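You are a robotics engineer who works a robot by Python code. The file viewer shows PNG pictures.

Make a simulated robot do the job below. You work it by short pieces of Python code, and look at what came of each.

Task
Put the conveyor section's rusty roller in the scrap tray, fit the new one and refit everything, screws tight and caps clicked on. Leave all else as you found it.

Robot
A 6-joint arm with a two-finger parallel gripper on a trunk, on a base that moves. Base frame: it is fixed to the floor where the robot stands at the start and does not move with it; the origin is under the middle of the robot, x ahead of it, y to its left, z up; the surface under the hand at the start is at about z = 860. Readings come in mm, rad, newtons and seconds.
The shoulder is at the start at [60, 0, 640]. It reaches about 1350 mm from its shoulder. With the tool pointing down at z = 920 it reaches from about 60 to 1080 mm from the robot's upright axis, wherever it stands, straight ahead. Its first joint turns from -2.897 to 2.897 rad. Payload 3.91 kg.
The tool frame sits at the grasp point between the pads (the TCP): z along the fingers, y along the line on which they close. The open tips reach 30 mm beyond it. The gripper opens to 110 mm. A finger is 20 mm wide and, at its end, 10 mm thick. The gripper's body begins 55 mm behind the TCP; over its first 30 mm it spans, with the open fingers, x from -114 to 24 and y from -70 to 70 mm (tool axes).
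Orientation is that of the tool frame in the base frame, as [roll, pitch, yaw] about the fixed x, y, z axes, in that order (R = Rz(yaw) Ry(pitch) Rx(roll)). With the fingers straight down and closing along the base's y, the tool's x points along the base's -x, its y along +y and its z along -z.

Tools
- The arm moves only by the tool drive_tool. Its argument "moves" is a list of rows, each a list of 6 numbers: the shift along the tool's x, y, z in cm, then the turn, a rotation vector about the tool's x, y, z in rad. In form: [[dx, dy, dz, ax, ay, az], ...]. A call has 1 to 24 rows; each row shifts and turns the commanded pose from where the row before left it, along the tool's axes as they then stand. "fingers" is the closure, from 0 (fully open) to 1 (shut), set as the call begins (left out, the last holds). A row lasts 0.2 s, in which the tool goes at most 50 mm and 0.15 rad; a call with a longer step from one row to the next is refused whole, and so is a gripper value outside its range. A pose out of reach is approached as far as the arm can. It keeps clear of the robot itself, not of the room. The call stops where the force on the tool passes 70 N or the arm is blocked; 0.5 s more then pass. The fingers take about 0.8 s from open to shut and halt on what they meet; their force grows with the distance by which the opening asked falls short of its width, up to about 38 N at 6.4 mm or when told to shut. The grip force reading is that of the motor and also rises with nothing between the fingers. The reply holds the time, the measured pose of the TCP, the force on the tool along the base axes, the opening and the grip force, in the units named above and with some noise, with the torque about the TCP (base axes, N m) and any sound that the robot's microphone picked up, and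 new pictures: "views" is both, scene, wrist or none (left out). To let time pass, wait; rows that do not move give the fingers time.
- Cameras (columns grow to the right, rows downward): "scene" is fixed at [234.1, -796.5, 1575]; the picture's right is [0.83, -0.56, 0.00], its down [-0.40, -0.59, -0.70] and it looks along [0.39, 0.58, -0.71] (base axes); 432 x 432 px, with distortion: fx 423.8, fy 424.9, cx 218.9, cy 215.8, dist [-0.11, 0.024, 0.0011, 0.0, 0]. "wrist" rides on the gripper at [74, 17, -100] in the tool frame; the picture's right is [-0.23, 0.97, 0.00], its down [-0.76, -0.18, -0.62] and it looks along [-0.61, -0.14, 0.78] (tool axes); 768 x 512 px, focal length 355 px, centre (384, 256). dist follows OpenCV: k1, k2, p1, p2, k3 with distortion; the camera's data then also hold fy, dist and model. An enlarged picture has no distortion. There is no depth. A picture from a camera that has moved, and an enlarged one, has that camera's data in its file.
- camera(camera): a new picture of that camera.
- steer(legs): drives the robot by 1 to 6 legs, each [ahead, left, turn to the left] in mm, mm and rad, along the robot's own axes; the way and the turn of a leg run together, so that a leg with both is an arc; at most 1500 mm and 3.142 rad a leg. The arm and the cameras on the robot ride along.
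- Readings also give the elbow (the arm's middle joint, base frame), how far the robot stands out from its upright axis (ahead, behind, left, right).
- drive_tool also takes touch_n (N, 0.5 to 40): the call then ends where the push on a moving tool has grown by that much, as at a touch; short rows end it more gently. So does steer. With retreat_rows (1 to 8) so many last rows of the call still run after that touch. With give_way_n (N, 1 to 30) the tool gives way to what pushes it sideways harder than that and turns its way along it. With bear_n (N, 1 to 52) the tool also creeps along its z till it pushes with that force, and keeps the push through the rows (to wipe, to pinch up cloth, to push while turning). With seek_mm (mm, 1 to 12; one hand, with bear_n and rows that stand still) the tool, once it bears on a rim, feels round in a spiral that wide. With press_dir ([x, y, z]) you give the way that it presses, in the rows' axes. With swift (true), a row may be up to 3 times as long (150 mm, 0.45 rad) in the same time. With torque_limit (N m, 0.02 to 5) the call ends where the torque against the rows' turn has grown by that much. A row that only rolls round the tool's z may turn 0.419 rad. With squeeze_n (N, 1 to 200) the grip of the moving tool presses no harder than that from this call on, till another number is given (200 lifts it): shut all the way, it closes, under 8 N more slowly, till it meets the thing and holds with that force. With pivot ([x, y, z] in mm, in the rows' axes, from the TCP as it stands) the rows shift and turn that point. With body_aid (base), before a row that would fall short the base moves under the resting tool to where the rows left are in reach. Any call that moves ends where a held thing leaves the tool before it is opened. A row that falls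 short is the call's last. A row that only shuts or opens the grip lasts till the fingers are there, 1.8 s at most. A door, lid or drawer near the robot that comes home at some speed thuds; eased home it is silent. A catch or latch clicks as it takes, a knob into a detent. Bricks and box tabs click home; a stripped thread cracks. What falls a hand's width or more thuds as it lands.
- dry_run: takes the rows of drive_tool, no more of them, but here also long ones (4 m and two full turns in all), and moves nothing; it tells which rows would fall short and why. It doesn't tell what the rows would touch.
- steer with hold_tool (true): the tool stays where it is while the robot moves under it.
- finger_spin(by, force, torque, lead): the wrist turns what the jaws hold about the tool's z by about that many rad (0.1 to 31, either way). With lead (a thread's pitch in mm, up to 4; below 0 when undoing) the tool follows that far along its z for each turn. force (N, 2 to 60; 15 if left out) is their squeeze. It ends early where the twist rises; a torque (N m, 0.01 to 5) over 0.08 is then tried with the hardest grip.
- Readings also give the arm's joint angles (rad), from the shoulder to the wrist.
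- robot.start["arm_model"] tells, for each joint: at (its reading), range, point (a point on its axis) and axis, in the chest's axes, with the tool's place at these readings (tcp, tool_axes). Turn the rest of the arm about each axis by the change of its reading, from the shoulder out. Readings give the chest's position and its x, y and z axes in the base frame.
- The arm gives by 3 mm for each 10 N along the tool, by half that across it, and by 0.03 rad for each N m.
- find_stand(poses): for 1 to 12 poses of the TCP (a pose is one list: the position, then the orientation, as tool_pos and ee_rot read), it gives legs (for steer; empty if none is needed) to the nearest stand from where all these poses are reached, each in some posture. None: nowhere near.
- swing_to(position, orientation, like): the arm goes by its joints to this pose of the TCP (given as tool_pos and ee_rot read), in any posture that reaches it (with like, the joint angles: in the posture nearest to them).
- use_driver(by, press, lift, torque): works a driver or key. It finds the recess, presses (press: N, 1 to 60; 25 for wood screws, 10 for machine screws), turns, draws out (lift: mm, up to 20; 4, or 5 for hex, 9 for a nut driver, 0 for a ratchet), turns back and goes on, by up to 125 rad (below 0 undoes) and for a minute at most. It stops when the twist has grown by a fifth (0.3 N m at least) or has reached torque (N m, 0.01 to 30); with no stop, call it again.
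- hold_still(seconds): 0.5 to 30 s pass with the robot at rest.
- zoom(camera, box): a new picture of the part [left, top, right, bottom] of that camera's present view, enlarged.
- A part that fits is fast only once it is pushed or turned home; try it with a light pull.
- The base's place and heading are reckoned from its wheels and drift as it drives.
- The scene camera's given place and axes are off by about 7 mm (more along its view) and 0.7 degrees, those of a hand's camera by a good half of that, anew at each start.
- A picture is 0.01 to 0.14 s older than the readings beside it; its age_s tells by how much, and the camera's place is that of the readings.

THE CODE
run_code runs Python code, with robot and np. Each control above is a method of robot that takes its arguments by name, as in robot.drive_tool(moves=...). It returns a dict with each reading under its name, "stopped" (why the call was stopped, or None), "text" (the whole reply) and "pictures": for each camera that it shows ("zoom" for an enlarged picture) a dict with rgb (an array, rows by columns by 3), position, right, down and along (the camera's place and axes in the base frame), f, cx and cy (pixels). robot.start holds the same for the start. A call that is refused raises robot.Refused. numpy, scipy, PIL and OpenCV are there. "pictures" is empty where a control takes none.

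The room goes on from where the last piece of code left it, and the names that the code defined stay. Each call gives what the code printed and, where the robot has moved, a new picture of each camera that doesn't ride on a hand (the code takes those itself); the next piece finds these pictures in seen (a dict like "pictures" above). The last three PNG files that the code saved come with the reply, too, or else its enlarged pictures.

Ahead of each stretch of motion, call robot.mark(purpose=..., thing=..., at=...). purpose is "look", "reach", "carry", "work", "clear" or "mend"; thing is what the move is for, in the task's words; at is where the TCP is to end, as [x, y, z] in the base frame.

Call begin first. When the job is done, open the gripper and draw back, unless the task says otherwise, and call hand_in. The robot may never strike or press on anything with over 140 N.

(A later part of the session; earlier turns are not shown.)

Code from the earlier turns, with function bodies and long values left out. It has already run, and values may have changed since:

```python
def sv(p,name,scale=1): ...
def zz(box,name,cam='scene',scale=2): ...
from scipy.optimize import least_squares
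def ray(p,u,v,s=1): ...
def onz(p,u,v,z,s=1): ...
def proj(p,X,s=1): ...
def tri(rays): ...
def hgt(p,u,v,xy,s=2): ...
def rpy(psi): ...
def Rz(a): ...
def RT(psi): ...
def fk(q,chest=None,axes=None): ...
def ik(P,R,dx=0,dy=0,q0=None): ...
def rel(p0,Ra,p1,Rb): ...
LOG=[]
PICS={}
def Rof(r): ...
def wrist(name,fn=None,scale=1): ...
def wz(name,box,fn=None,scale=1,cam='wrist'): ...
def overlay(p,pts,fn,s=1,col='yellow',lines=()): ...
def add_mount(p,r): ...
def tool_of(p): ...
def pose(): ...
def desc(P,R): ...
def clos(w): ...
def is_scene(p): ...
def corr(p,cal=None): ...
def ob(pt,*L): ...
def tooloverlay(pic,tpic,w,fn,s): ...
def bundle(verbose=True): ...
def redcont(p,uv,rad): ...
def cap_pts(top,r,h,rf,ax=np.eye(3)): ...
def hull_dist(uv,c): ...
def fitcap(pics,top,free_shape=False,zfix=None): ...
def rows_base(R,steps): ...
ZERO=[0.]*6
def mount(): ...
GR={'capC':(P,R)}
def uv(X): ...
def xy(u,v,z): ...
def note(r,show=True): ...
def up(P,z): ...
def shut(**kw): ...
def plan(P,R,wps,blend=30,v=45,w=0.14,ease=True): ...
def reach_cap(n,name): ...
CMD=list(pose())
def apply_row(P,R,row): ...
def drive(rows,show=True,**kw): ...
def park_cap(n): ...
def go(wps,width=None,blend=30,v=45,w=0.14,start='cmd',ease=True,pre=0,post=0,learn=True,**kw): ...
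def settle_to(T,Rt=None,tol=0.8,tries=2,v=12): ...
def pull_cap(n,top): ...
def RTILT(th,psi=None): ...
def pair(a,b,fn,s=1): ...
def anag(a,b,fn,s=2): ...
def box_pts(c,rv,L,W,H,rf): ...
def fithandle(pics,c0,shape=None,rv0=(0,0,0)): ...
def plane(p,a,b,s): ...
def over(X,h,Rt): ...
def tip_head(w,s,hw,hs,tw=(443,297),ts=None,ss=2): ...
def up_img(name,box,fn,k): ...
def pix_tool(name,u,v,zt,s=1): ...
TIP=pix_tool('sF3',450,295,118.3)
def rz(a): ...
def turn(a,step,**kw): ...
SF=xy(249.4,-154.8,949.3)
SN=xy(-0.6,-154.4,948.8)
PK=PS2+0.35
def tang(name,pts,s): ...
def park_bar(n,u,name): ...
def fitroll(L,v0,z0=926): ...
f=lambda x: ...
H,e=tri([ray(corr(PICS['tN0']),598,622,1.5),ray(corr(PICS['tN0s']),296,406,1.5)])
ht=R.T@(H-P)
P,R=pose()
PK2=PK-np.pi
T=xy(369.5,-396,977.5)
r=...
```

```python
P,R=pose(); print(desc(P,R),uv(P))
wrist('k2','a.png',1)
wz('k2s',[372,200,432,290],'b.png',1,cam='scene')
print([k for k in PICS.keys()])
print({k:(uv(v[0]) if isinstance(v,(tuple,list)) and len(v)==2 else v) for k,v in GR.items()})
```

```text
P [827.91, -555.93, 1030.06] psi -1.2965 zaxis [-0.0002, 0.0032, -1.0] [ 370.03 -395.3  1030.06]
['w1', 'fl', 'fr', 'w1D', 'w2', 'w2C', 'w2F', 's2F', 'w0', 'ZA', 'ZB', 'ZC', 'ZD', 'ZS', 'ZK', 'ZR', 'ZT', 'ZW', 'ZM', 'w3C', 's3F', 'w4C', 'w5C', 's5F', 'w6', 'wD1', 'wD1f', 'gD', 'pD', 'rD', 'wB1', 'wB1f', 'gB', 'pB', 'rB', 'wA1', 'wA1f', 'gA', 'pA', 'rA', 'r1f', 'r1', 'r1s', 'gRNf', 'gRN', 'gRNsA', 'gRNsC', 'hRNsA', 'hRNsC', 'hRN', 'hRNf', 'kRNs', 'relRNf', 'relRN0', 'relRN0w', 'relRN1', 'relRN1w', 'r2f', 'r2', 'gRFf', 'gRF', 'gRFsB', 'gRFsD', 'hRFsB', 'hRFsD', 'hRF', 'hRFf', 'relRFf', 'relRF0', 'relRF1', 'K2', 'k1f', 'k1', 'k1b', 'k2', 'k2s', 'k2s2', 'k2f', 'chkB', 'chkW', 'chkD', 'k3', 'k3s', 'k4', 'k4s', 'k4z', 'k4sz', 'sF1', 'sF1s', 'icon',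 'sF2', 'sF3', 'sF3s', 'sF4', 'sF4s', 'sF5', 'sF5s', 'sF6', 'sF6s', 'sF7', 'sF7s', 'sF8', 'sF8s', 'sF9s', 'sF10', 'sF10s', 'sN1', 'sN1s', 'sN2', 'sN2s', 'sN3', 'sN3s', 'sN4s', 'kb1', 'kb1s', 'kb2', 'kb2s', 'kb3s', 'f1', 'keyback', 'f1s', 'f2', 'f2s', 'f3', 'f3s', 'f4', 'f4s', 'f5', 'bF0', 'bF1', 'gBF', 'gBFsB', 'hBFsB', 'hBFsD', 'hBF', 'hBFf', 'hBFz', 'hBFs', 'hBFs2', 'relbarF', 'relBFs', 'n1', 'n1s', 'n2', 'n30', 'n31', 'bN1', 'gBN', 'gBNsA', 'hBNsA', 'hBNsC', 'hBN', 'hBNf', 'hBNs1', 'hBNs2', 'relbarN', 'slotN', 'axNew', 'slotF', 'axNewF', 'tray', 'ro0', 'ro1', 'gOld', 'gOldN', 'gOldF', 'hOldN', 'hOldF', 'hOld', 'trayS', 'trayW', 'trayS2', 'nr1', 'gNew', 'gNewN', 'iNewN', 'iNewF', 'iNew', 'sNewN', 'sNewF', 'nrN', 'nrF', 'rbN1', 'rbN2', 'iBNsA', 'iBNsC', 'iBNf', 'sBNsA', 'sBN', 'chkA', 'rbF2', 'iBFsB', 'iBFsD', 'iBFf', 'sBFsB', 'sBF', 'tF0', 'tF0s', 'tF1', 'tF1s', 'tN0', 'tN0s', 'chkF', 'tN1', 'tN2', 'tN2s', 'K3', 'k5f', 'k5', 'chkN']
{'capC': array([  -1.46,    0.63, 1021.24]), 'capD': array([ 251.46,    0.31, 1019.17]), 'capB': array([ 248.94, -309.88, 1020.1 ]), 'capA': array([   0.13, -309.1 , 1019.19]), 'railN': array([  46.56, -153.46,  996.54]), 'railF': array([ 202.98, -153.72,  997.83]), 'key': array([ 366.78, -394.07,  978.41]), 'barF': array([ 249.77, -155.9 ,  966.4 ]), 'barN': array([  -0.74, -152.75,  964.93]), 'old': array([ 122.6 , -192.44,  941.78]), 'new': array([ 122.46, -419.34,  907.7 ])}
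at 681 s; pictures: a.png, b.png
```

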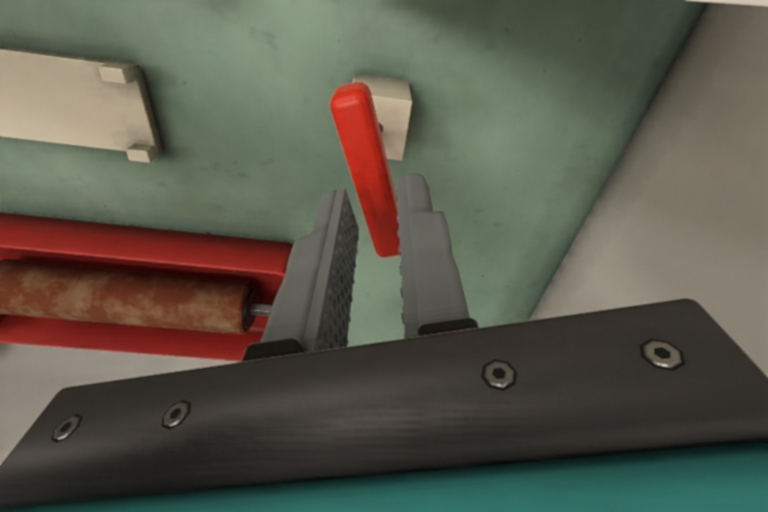

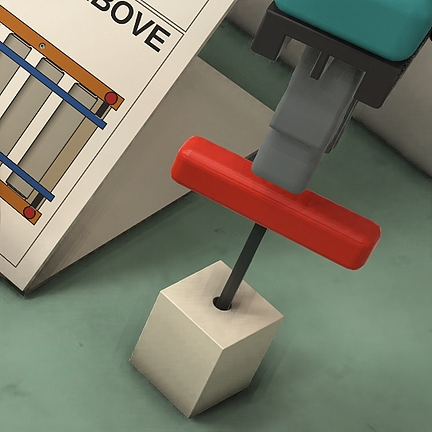

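```python
T=xy(368.6,-395.5,977.6)
robot.mark(purpose='reach',thing='hex key',at=T.tolist())
r=go([(T,RT(PK2))],width=36,v=18,pre=1,learn=False)
wz('k6',[300,60,480,240],'a.png',1)
wz('k6s',[372,200,432,290],'b.png',1,cam='scene')
```

```text
t 682.6 pos [826.0, -555.3, 975.3] rot [3.138, -0.001, 1.848] F [0.0, -0.6, 0.4] T [0.0, 0.01, -0.01] w 35.6 g 0.0 
    meas-cmd [ 0.88 -1.43 -1.85  0.92 -5.34  2.05]
  rows 7 P [827.34, -557.45, 975.75] psi -1.2968 zaxis [0.0053, 0.0009, -1.0] uv [ 369.59 -396.86  975.75]
at 683 s; pictures: scene, a.png, b.png
```

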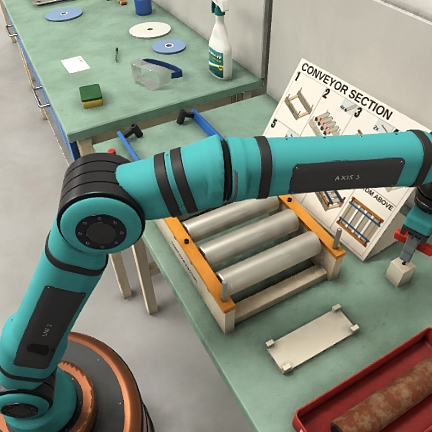

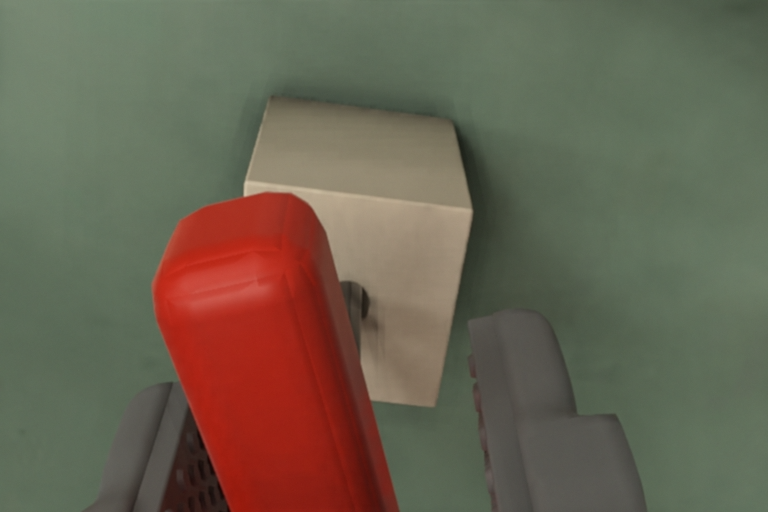

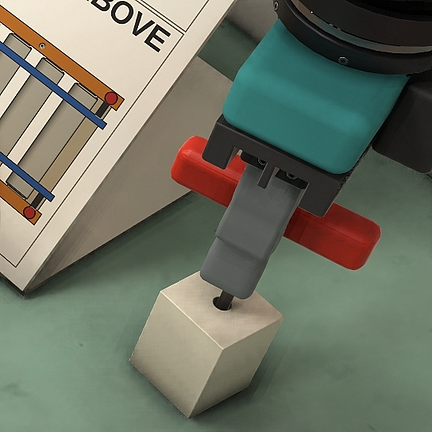

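```python
P,R=pose(); e=T-P
r=drive(rows_base(CMD[1],[e*0.8])+[ZERO]*2,fingers=1.0,squeeze_n=200)
P,R=pose(); print(desc(P,R),uv(P)); GR['key2']=uv(P)
wz('k7',[300,60,480,240],'a.png',1)
wz('k7s',[372,200,432,290],'b.png',1,cam='scene')
```

```text
t 683.2 pos [825.9, -554.4, 975.0] rot [3.138, -0.001, 1.848] F [-0.7, 0.3, -0.2] T [-0.01, 0.0, 0.0] w 15.3 g 37.9 
   > mean force: [-0.17, -0.3, -0.1]
    meas-cmd [ 0.91  0.01 -2.2   1.85 -5.24  2.56]
P [826.67, -554.86, 976.88] psi -1.2962 zaxis [0.0052, 0.0019, -1.0] [ 368.72 -394.33  976.88]
at 683 s; pictures: scene, a.png, b.png
```

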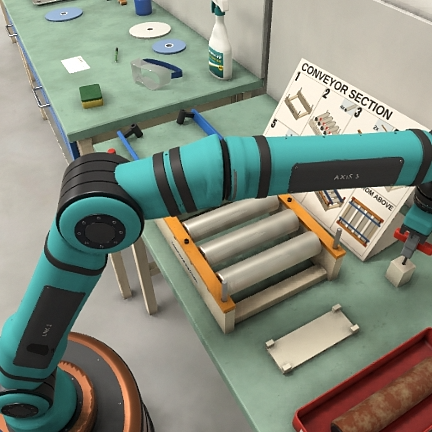

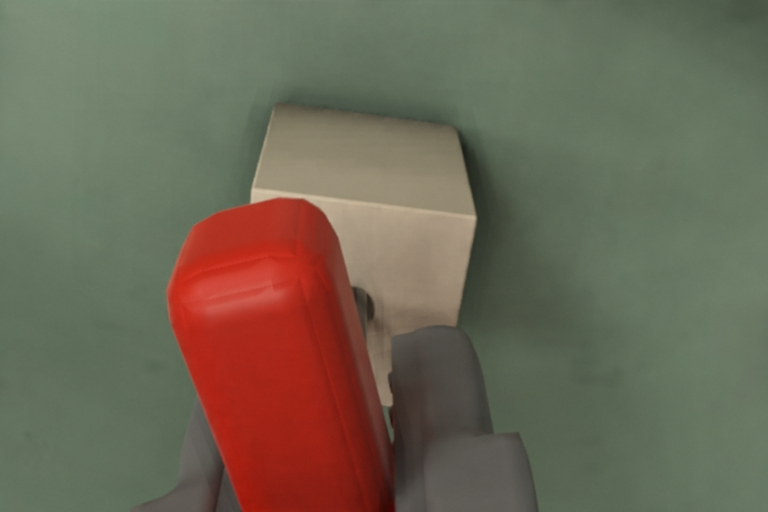

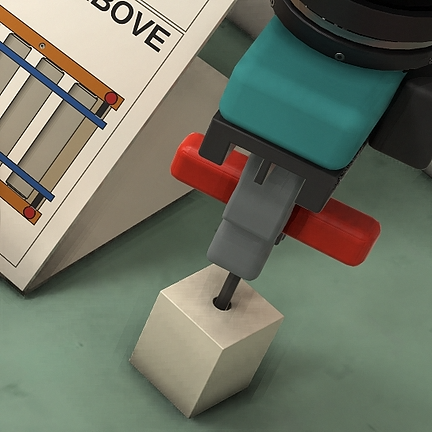

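```python
robot.mark(purpose='carry',thing='hex key to the far screw',at=over(SF if np.ndim(SF) else SF,6,RT(1.0)).tolist())
print('SF',SF,uv(SF),'SN',SN,uv(SN))
r=drive(rows_base(CMD[1],[[0,0,10],[0,0,15],[0,0,18],[0,0,18]]),touch_n=8)
P,R=pose(); print(desc(P,R),uv(P),'tip',uv(P+R@TIP))
wz('k8',[345,105,405,145],'a.png',1)
wz('k8s',[392,245,424,277],'b.png',2,cam='scene')
```

```text
SF [ 726.38 -306.76  949.3 ] [ 249.4 -154.8  949.3] SN [ 477.17 -286.88  948.8 ] [  -0.6 -154.4  948.8]
t 686.1 pos [825.5, -553.7, 1039.0] rot [3.138, -0.001, 1.848] F [0.1, -0.2, -0.8] T [0.02, -0.01, -0.02] w 15.3 g 37.5 
    meas-cmd [ 0.53 -0.35 -1.13  2.19 -4.03  3.14]
P [826.29, -555.22, 1038.95] psi -1.2957 zaxis [0.004, 0.0022, -1.0] [ 368.37 -394.72 1038.95] tip [ 368.26 -394.14  920.65]
at 686 s; pictures: scene, a.png, b.png
```

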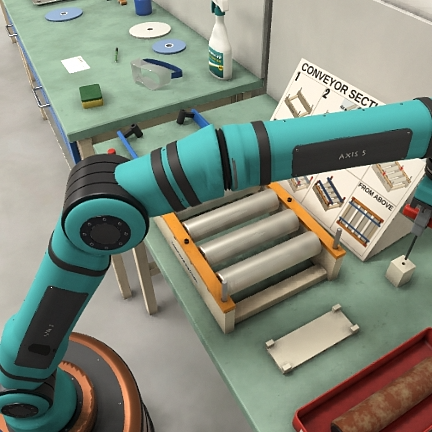

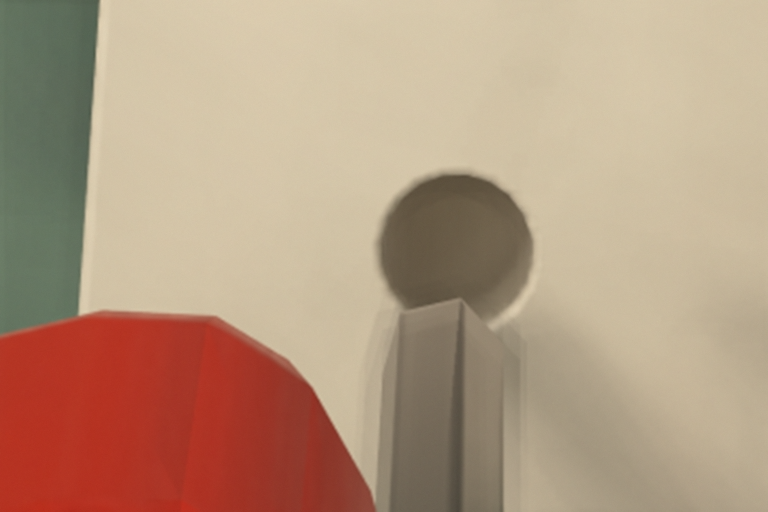

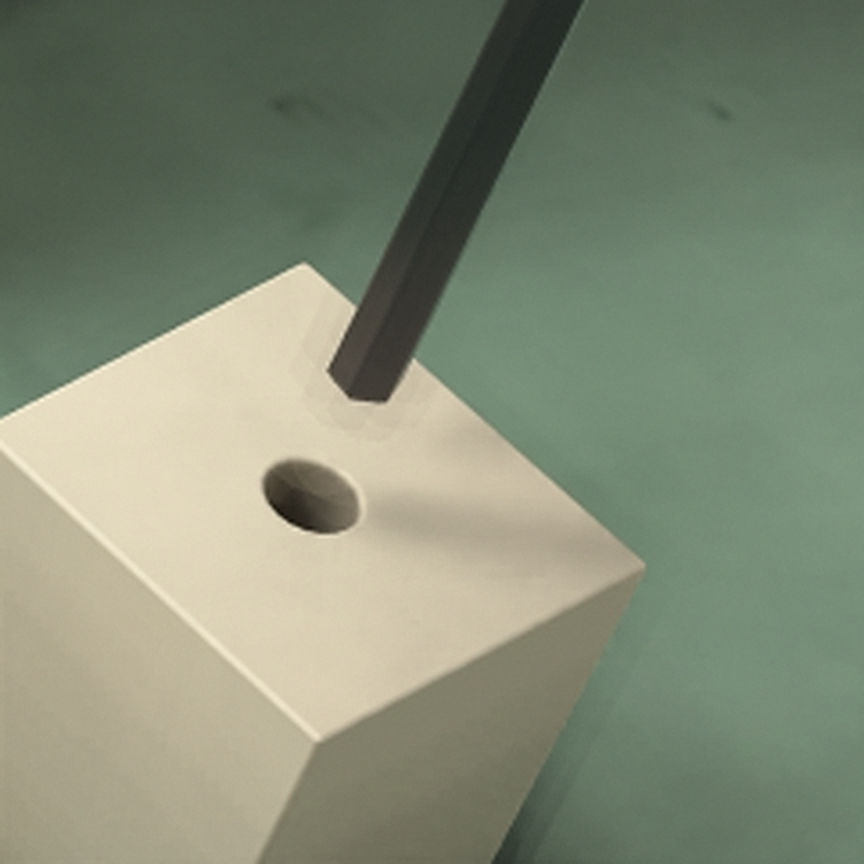

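```python
H,Tp=tip_head('k8','k8s',(455,247),(312,497),tw=(441,355),ts=(367,375))
print(pix_tool('k8',441,355,118.5), pix_tool('k8',441,355,117.5))
pair('kb2','k8','a.png',1)
print(PICS['kb2']['f'],PICS['k8']['f'],PICS['kb2']['cx'],PICS['k8']['cx'],PICS['kb2']['cy'],PICS['k8']['cy'])
pair('sF3','sN2','b.png',1)
```

```text
head [ 368.38 -395.2   910.25] [0.17 0.17] tip [ 367.94 -395.06  925.65] [0.17 0.17] tip in tool [ -0.28  -1.03 113.3 ] head-tip (uv) [  0.44  -0.14 -15.4 ]
[ -2.21  -1.51 118.5 ] [ -1.87  -1.41 117.5 ]
4547.6 4547.6 499.2 499.2 1932.8 1932.8
at 686 s; pictures: a.png, b.png
```

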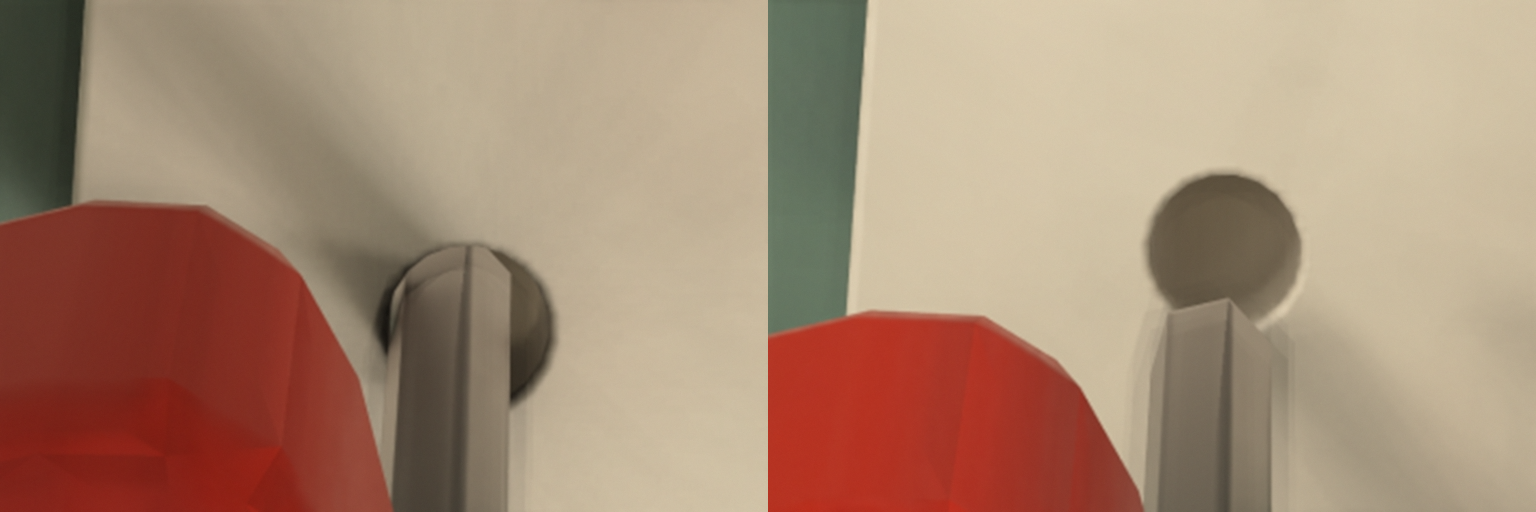

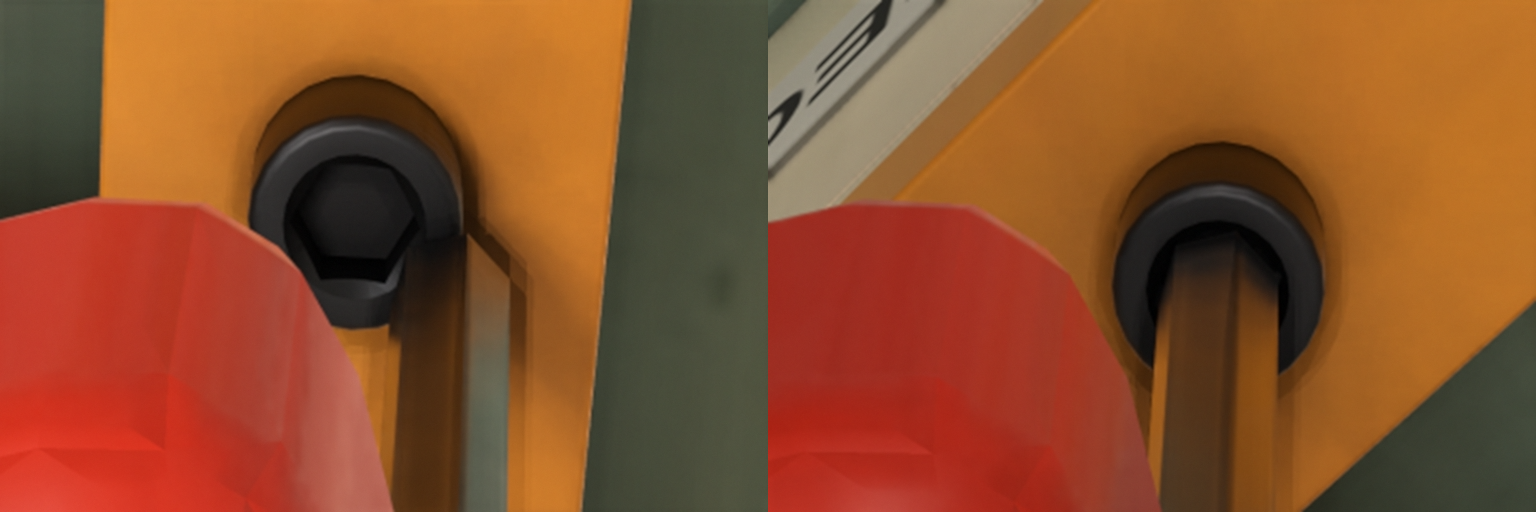

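```python
wz('sheet2',[250,50,432,275],'a.png',2,cam='scene')
wrist('k8f','b.png',1)
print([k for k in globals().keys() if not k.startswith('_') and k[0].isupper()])
```

```text
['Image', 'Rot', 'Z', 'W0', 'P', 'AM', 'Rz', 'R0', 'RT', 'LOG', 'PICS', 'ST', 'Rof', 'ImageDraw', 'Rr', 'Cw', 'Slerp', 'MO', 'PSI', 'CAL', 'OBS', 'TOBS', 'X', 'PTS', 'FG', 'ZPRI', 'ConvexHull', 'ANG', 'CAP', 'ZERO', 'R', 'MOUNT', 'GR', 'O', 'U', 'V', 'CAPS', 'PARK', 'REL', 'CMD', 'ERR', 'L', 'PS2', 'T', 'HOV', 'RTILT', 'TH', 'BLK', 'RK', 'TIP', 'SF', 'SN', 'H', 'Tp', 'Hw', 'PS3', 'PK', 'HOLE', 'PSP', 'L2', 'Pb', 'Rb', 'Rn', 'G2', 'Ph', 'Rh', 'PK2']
at 686 s; pictures: a.png, b.png
```

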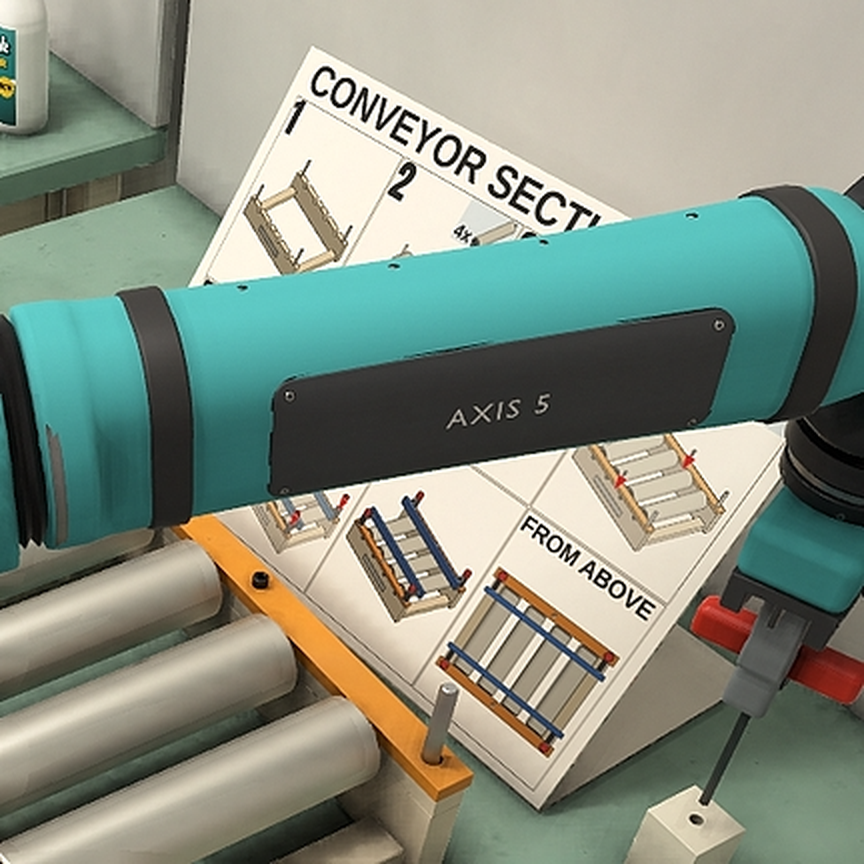

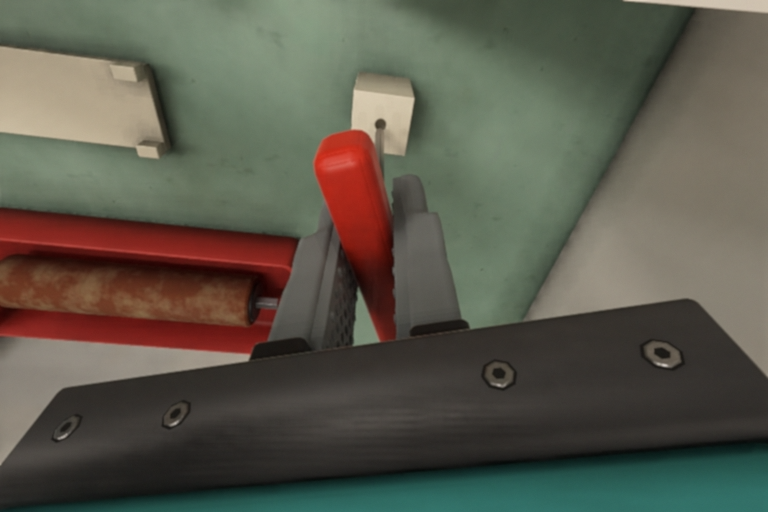

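```python
q=corr(PICS['sheet2'])
br=onz(q,538,811,859,2); back=onz(q,705,712,859,2)
print('bottom right',uv(br),'rear',uv(back))
# right edge of the sheet lies in the vertical plane through br and back
n=np.cross(back-br,[0,0,1]); n/=np.linalg.norm(n)
for px in [(665,605),(778,430)]:
    o,d=ray(q,*px,2); t=((br-o)@n)/(d@n); print(uv(o+t*d))
e=o+t*d-br; e/=np.linalg.norm(e); ns=np.cross(e,n)
o,d=ray(q,311,46,2); t=((br-o)@ns)/(d@ns); print('top left',uv(o+t*d))
for k in ['sF1','sF4','sF8','sF10','sN1','sN3','kb1']:
    print(k,desc(*tool_of(PICS[k])),uv(tool_of(PICS[k])[0]))
```

```text
bottom right [ 337.23 -324.31  859.  ] rear [ 481.17 -315.51  859.  ]
[ 384.51 -321.42 1000.64]
[ 423.34 -319.04 1100.28]
top left [ 416.84   63.23 1147.36]
sF1 P [726.89, -304.8, 1074.71] psi 1.4957 zaxis [0.001, -0.0001, -1.0] [ 249.76 -152.8  1074.71]
sF4 P [725.31, -307.67, 1069.88] psi -1.6529 zaxis [0.0001, -0.0011, -1.0] [ 248.41 -155.78 1069.88]
sF8 P [726.83, -305.82, 1063.78] psi -0.5272 zaxis [0.0021, -0.007, -1.0] [ 249.78 -153.82 1063.78]
sF10 P [725.9, -306.04, 1064.34] psi 1.4993 zaxis [0.0007, -0.0024, -1.0] [ 248.86 -154.12 1064.34]
sN1 P [479.86, -284.08, 1073.15] psi -0.6001 zaxis [-0.0014, -0.0057, -1.0] [   1.87 -151.39 1073.15]
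sN3 P [477.65, -287.48, 1064.46] psi 0.4989 zaxis [-0.0029, 0.0034, -1.0] [  -0.08 -154.95 1064.46]
kb1 P [826.08, -555.91, 1036.19] psi 1.8463 zaxis [-0.0071, -0.0045, -1.0] [ 368.21 -395.42 1036.19]
at 686 s; pictures: none, as the robot has not moved
```

```python
TIP=np.array([-0.6,-1.1,115.0])
R1=RT(1.3); T=over(SF,7,R1)
robot.mark(purpose='carry',thing='hex key to the far screw',at=T.tolist())
r=go([(xy(355,-392,1085),RT(PK2)),(xy(275,-365,1130),RT(-0.8)),(xy(250,-240,1130),RT(0.4)),(T+[0,0,25],R1),(T,R1,12)],blend=30,w=0.15)
wz('tF2',[345,105,405,145],'a.png',1)
wz('tF2s',[274,176,306,208],'b.png',2,cam='scene')
```

```text
t 691.3 pos [724.8, -306.4, 1070.4] rot [3.141, -0.002, -1.837] F [-0.2, 0.2, 0.6] T [0.08, -0.01, 0.02] w 15.3 g 38.4 
    meas-cmd [-0.21  1.01 -0.7  -0.76  1.52  4.85]
  rows 23 P [724.95, -306.04, 1070.6] psi 1.3049 zaxis [-0.0015, -0.0008, -1.0] uv [ 247.92 -154.19 1070.6 ]
at 691 s; pictures: scene, a.png, b.png
```

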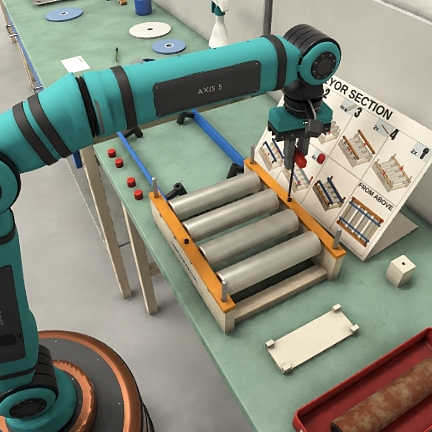

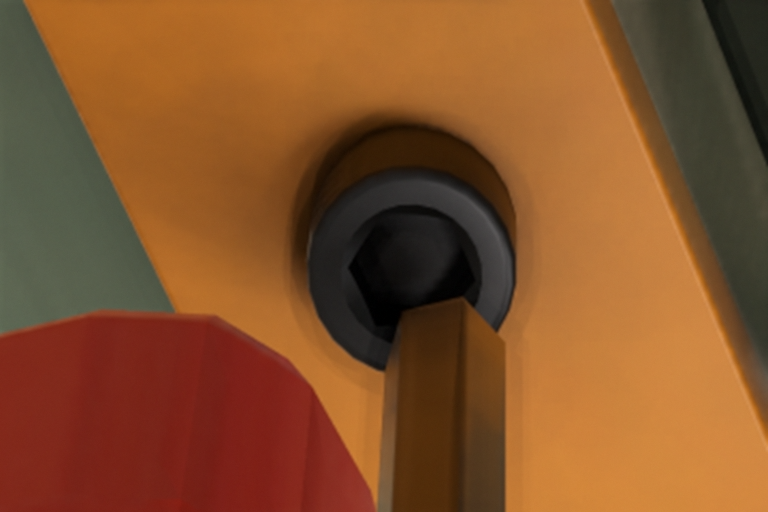

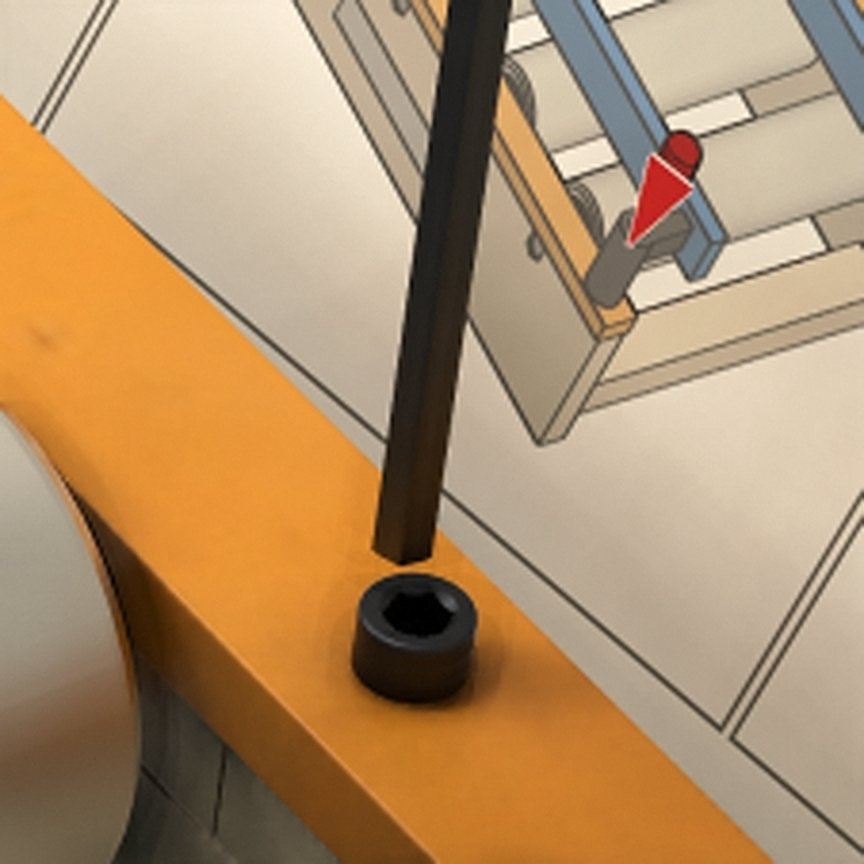

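```python
H,Tp=tip_head('tF2','tF2s',(412,270),(418,613),tw=(443,352),ts=(403,542))
print(H-Tp)
```

```text
head [ 249.41 -155.09  948.68] [0.57 0.57] tip [ 248.59 -152.99  955.19] [0.61 0.61] tip in tool [ -1.44  -0.58 115.41] head-tip (uv) [ 0.82 -2.1  -6.51]
[ 0.65 -2.16 -6.51]
at 691 s; pictures: none, as the robot has not moved
```

```python
TIP=np.array([-1.0,-1.1,115.0])
robot.mark(purpose='work',thing='far screw: set the key and tighten',at=(pose()[0]+[0.65,-2.1,-9]).tolist())
r=drive(rows_base(CMD[1],[[0.6,-1.9,-2],[0,0,-2],[0,0,-2],[0,0,-1.5],[0,0,-1.5],[0,0,-1.5],[0,0,-1.5]]),touch_n=4)
P,R=pose(); print(desc(P,R),'tip',uv(P+R@TIP))
wz('tF3',[345,105,405,145],'a.png',1)
wz('tF3s',[274,176,306,208],'b.png',2,cam='scene')
```

```text
t 693.3 pos [724.8, -307.7, 1063.7] rot [3.141, -0.002, -1.837] F [0.3, -0.1, 1.1] T [-0.02, -0.02, -0.02] w 15.3 g 37.7 STOP
   > stopped in row 7: the force on the tool changed by as much as was asked; the commanded pose now lies on the row's line, as far along as the tool got
    meas-cmd [-1.59  0.48  0.   -0.38 -0.12  4.29]
P [724.09, -308.11, 1063.37] psi 1.3049 zaxis [-0.0001, -0.0005, -1.0] tip [ 248.49 -155.6   948.37]
at 693 s; pictures: scene, a.png, b.png
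```

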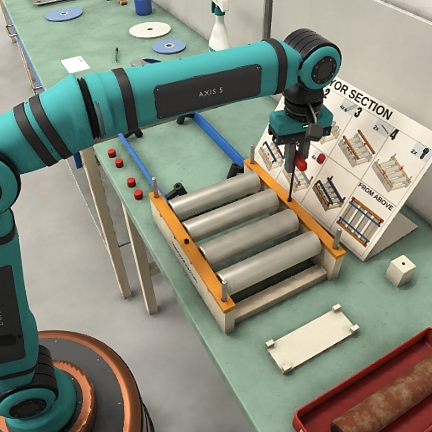

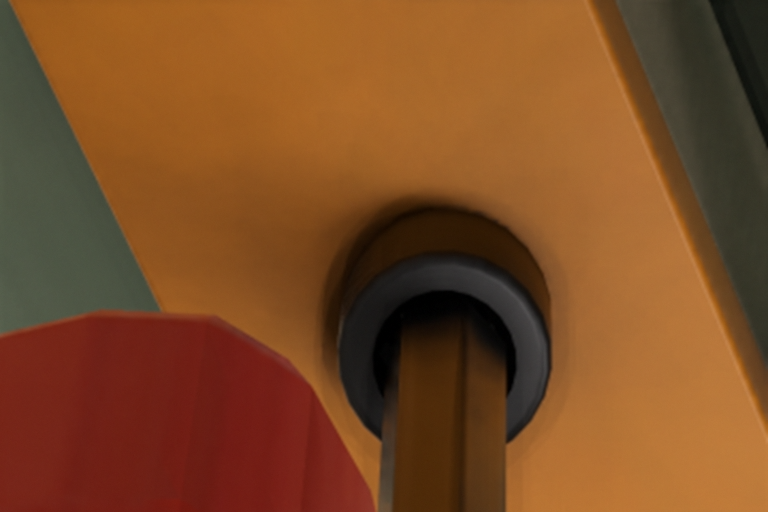

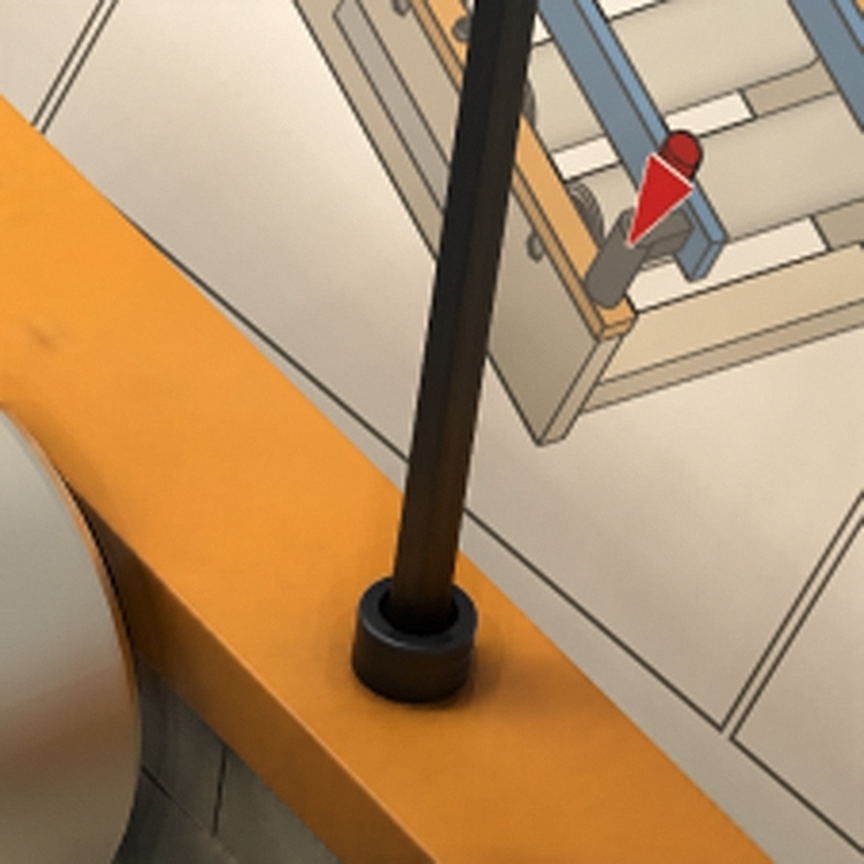

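```python
r=turn(1.1,0.046,bear_n=10,torque_limit=0.3)
wz('tF4',[345,105,405,145],'a.png',1)
wz('tF4s',[274,176,306,208],'b.png',2,cam='scene')
```

```text
t 698.5 pos [724.7, -307.2, 1059.9] rot [3.136, -0.002, -2.94] F [-1.2, 0.4, 9.9] T [0.08, 0.13, 0.01] w 15.3 g 38.2 
P [725.29, -306.8, 1060.85] psi 0.2010 zaxis [-0.0032, 0.0043, -1.0] tip [ 249.18 -155.24  945.85]
at 699 s; pictures: scene, a.png, b.png
```

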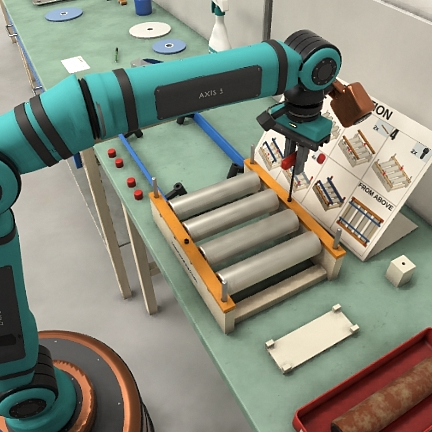

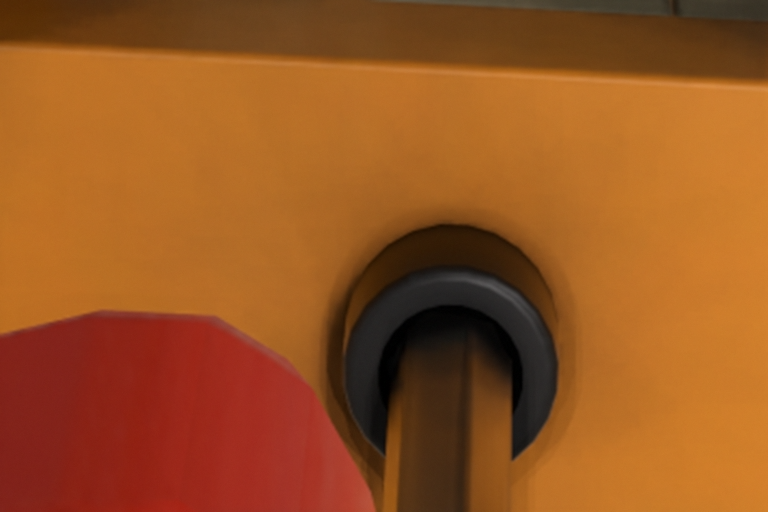

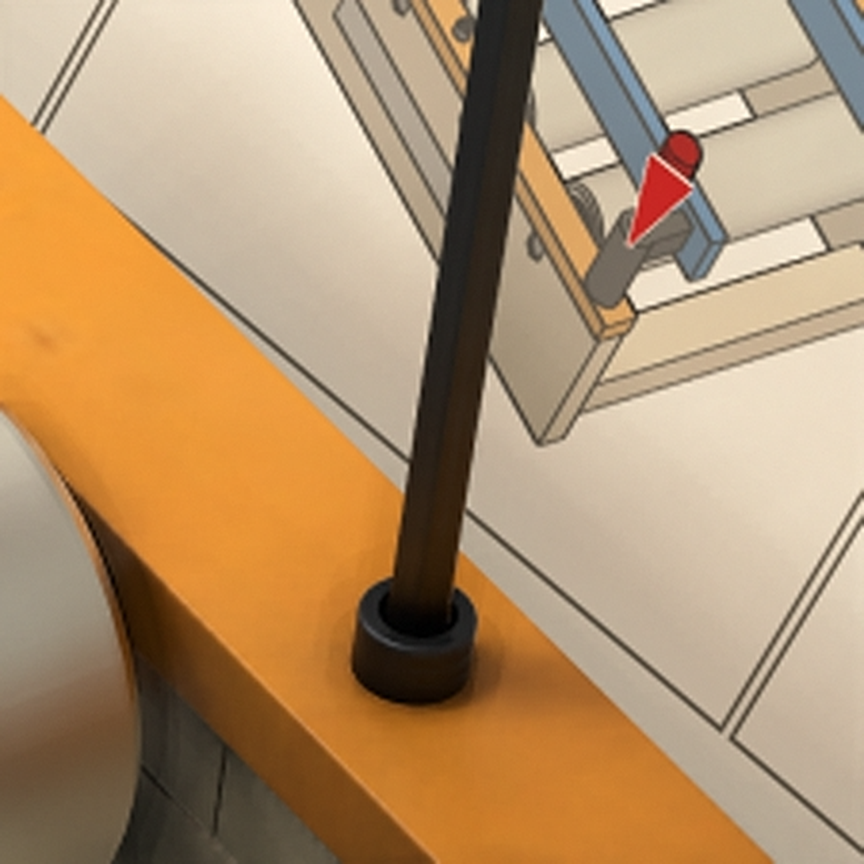

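```python
r=turn(1.45,0.061,bear_n=10,torque_limit=0.25)
wz('tF5',[345,105,405,145],'a.png',1)
wz('tF5s',[274,176,306,208],None,2,cam='scene')
anag('sF1s','tF5s','b.png',2)
```

```text
t 705.1 pos [727.1, -306.3, 1060.4] rot [-3.137, -0.006, 1.925] F [0.0, -0.2, 1.4] T [0.0, 0.07, 0.05] w 15.3 g 38.1 STOP
   > stopped in row 24: the torque grew by the amount asked; the commanded pose is now the measured one
P [727.29, -306.47, 1059.85] psi -1.2155 zaxis [-0.0024, 0.0044, -1.0] tip [ 249.4  -155.32  944.85]
at 705 s; pictures: scene, a.png, b.png
```

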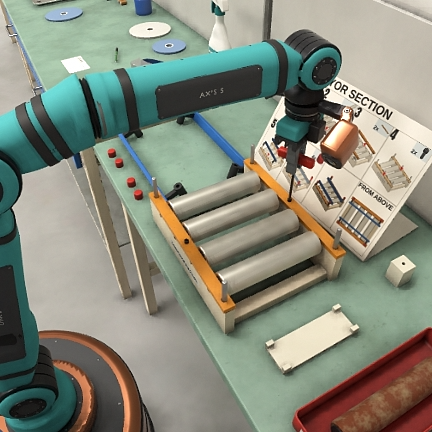

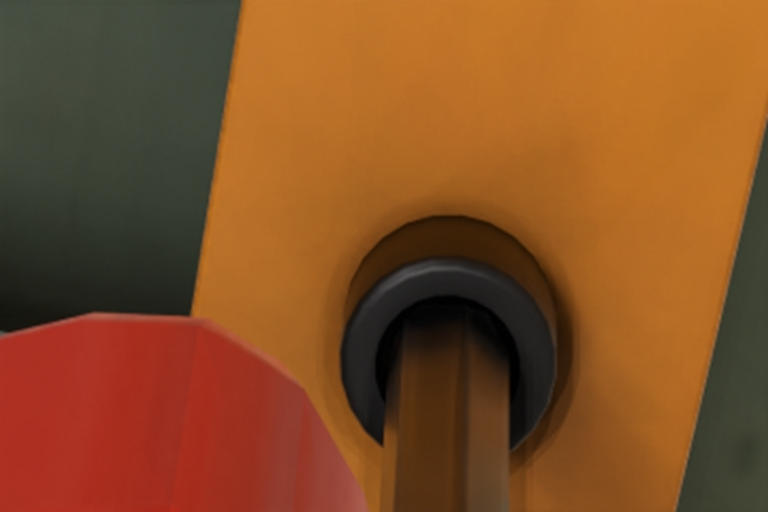

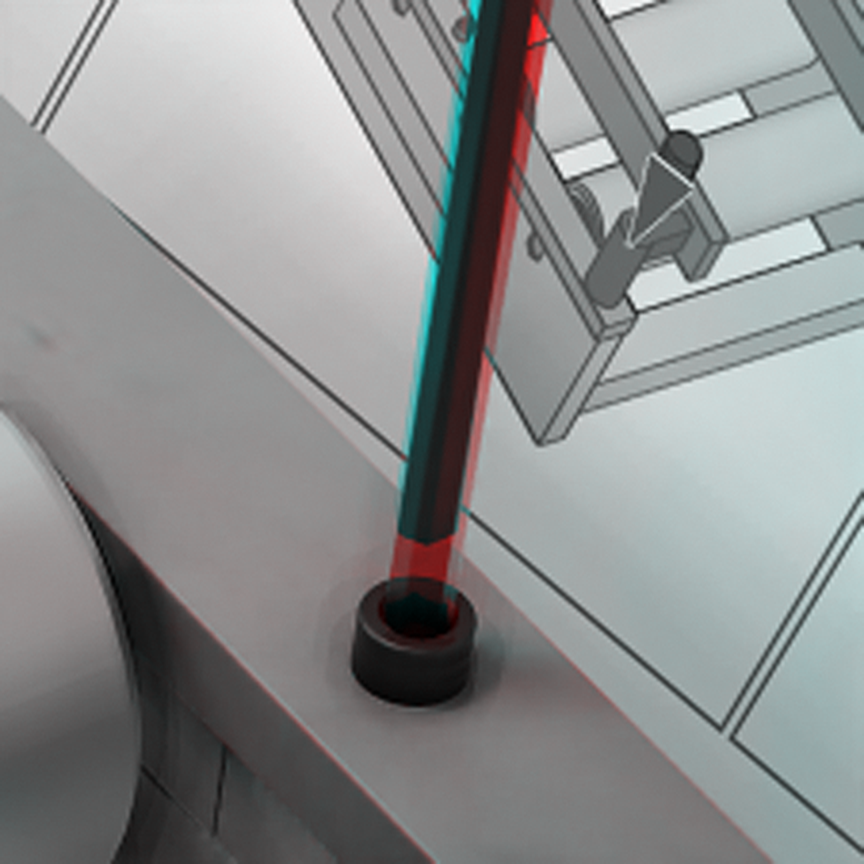

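```python
r=turn(0.36,0.015,bear_n=10,torque_limit=0.55)
print(r['text'])
wz('tF6',[345,105,405,145],'a.png',1)
wz('tF6s',[274,176,306,208],None,2,cam='scene')
anag('tF5s','tF6s','b.png',2)
```

```text
t 710.4 pos [727.5, -306.1, 1060.4] rot [-3.136, -0.003, 1.579] F [-4.4, 1.1, 8.6] T [-0.02, 0.08, 0.46] w 15.3 g 37.6 
P [726.2, -306.57, 1060.56] psi -1.5633 zaxis [-0.0046, 0.0016, -1.0] tip [ 247.65 -155.57  945.57]
clock: 710.4
tool_pos: [727.5, -306.1, 1060.4]
ee_rot: [-3.136, -0.003, 1.579]
ft_force: [-4.4, 1.1, 8.6]
torque: [-0.02, 0.08, 0.46]
gripper_width: 15.3
grip_force: 37.6
joint angles: [0.154, 0.134, 0.0, 1.436, 0.002, 1.574, 1.408]
elbow: [183.6, -223.4, 1218.1]
joints allow a turn about the tool's z of: [1.571, -4.363]
robot x, y, heading: [-0.5, -199.8, -0.001]
stands out: [783.0, 305.0, 305.0, 305.0]
chest position: [62.7, -203.0, 638.6]
chest axes: [[1.0, -0.0007, -0.0028], [0.0007, 1.0, 0.0002], [0.0028, -0.0002, 1.0]]
at 710 s; pictures: scene, a.png, b.png
```

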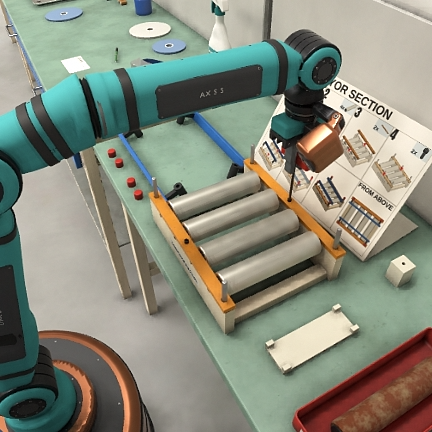

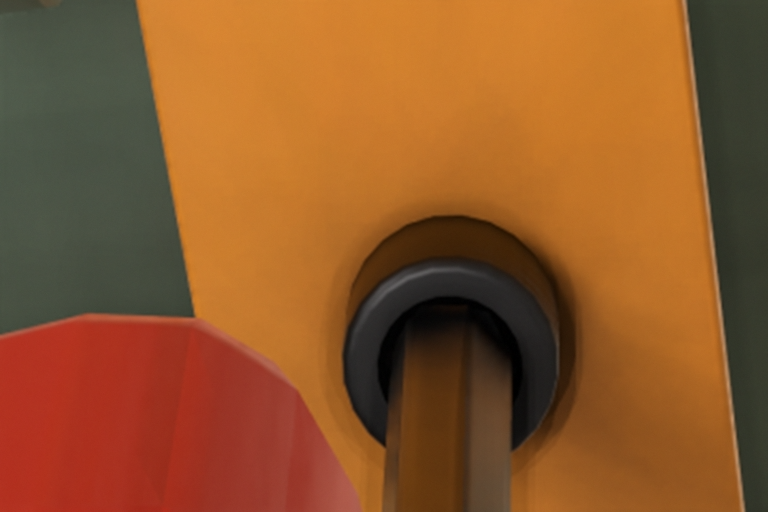

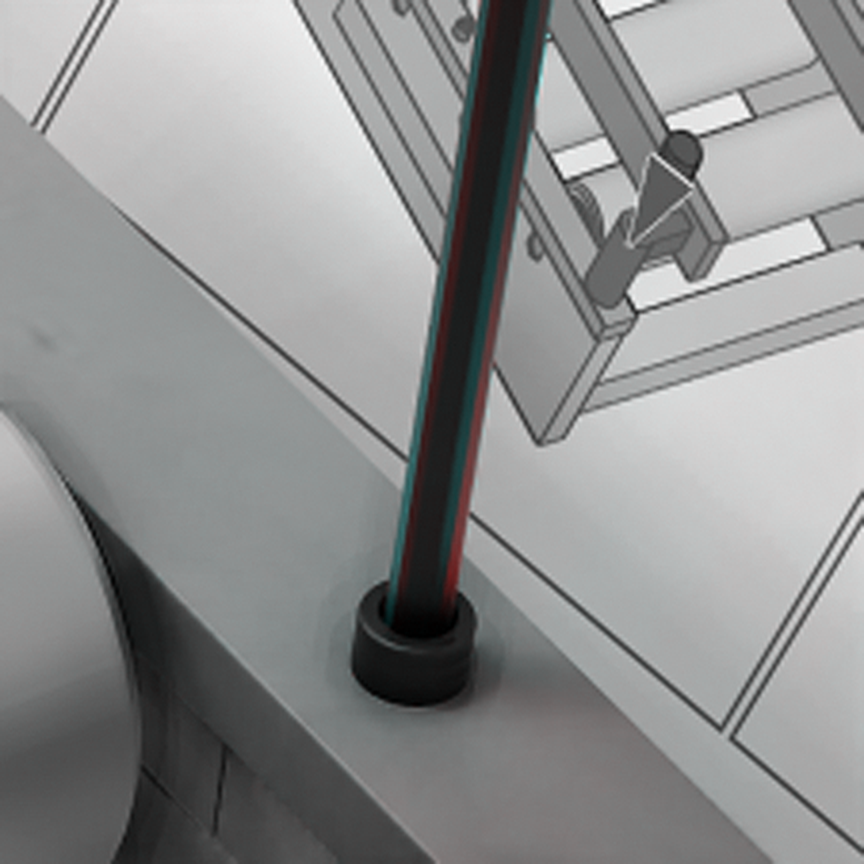

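```python
i0=[i for i,l in enumerate(LOG) if l is PICS['sF1']['read']][0]; i1=[i for i,l in enumerate(LOG) if l is PICS['kb1']['read']][0]
for l in LOG[i0:i1]:
    print(l['clock'],l['tool_pos'],round((l['ee_rot'][2])%(2*np.pi)-np.pi,3),l['ft_force'],l['torque'],(l['stopped'] or '')[:50])
import cv2
def shift(a,b,box,mask=None):
    A=PICS[a]['rgb'].astype(np.float32).mean(2);B=PICS[b]['rgb'].astype(np.float32).mean(2)
    from scipy.ndimage import shift as sh, gaussian_filter
    A=gaussian_filter(A,1);B=gaussian_filter(B,1)
    l,t,r_,b_=box
    def f(x):
        Bs=sh(B,(-x[1],-x[0]),order=1)
        return (A[t:b_,l:r_]-(x[2]*Bs[t:b_,l:r_]+x[3])).ravel()
    s=least_squares(f,[0.1,0.1,1,0],loss='soft_l1',f_scale=5); return s.x
for b in ['tF2s','tF3s','tF4s','tF5s','tF6s']:
    print(b,'head left-top',shift('sF1s',b,(168,285,192,325)),'head bottom',shift('sF1s',b,(170,325,245,360)),'bar edge',shift('sF1s',b,(90,300,150,380)))
```

```text
105.8 [726.9, -304.0, 1075.2] 1.494 [0.6, 0.6, -0.3] [0.03, 0.0, 0.01] 
106.3 [726.3, -306.3, 1072.4] 1.493 [-0.2, -0.1, 0.2] [0.0, -0.02, 0.0] 
168.9 [728.9, -307.9, 1068.5] -1.338 [-0.7, 0.7, 0.6] [0.03, 0.0, -0.04] the bit has found no recess
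170.0 [724.5, -308.7, 1070.3] -1.651 [-0.2, -0.9, 0.3] [-0.05, -0.02, 0.01] 
172.1 [726.2, -305.0, 1067.2] -1.651 [0.1, 0.1, 1.4] [0.05, -0.02, 0.0] stopped in row 8: the force on the tool changed by
173.4 [727.7, -306.9, 1065.1] -1.651 [-0.2, 0.1, 2.6] [0.0, 0.03, -0.03] 
175.4 [727.3, -306.9, 1065.0] -1.625 [-0.3, 0.8, 8.0] [0.11, -0.05, -0.03] 
180.6 [725.7, -305.8, 1063.7] -0.527 [0.0, -0.2, 11.1] [-0.07, 0.02, 0.0] 
182.1 [725.5, -306.0, 1063.8] -0.178 [-0.7, -1.8, 8.6] [-0.07, 0.06, 0.02] 
184.2 [725.5, -306.1, 1064.0] 1.499 [0.9, 0.4, 9.6] [-0.08, 0.01, 0.01] 
188.9 [476.9, -285.1, 1073.0] -0.602 [-0.4, -0.7, -0.5] [0.0, 0.02, 0.03] 
191.1 [478.4, -287.0, 1065.7] -0.601 [0.0, 0.6, 0.6] [0.01, 0.03, -0.01] stopped in row 9: the force on the tool changed by
196.4 [477.4, -287.2, 1063.3] 0.497 [-0.6, -0.7, 7.3] [-0.01, 0.05, 0.0] 
198.5 [476.2, -286.9, 1063.4] 1.846 [-0.3, 0.9, 12.0] [0.05, 0.01, 0.0] 
tF2s head left-top [ 0.13 -1.48  1.02 -0.19] head bottom [ 0.12  0.07  1.05 -0.61] bar edge [ 0.58 -0.59  1.01  0.33]
tF3s head left-top [ 0.09 -0.14  0.94  8.62] head bottom [ 0.12  0.04  1.04 -0.18] bar edge [ 0.56 -0.5   1.01  0.04]
tF4s head left-top [ 0.04 -0.34  1.    6.25] head bottom [ 0.1   0.06  1.06 -0.44] bar edge [ 0.65 -0.51  1.03  0.36]
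tF5s head left-top [0.05 0.11 1.03 4.92] head bottom [ 0.    0.07  1.04 -0.18] bar edge [ 0.58 -0.51  1.04 -0.49]
tF6s head left-top [0.08 0.11 0.97 5.82] head bottom [0.1  0.1  1.   0.32] bar edge [ 0.47 -0.55  0.99  1.75]
at 710 s; pictures: none, as the robot has not moved
```

```python
r=turn(0.16,0.016,bear_n=10,torque_limit=0.2)
wz('tF7',[345,105,405,145],'a.png',1)
```

```text
t 713.1 pos [727.3, -306.8, 1060.4] rot [-3.138, -0.009, 1.426] F [-1.6, 3.4, 10.0] T [0.02, 0.04, 0.55] w 15.4 g 38.2 
P [727.37, -307.33, 1059.91] psi -1.7158 zaxis [-0.0024, 0.0094, -1.0] tip [ 248.91 -155.15  944.91]
at 713 s; pictures: scene, a.png
```

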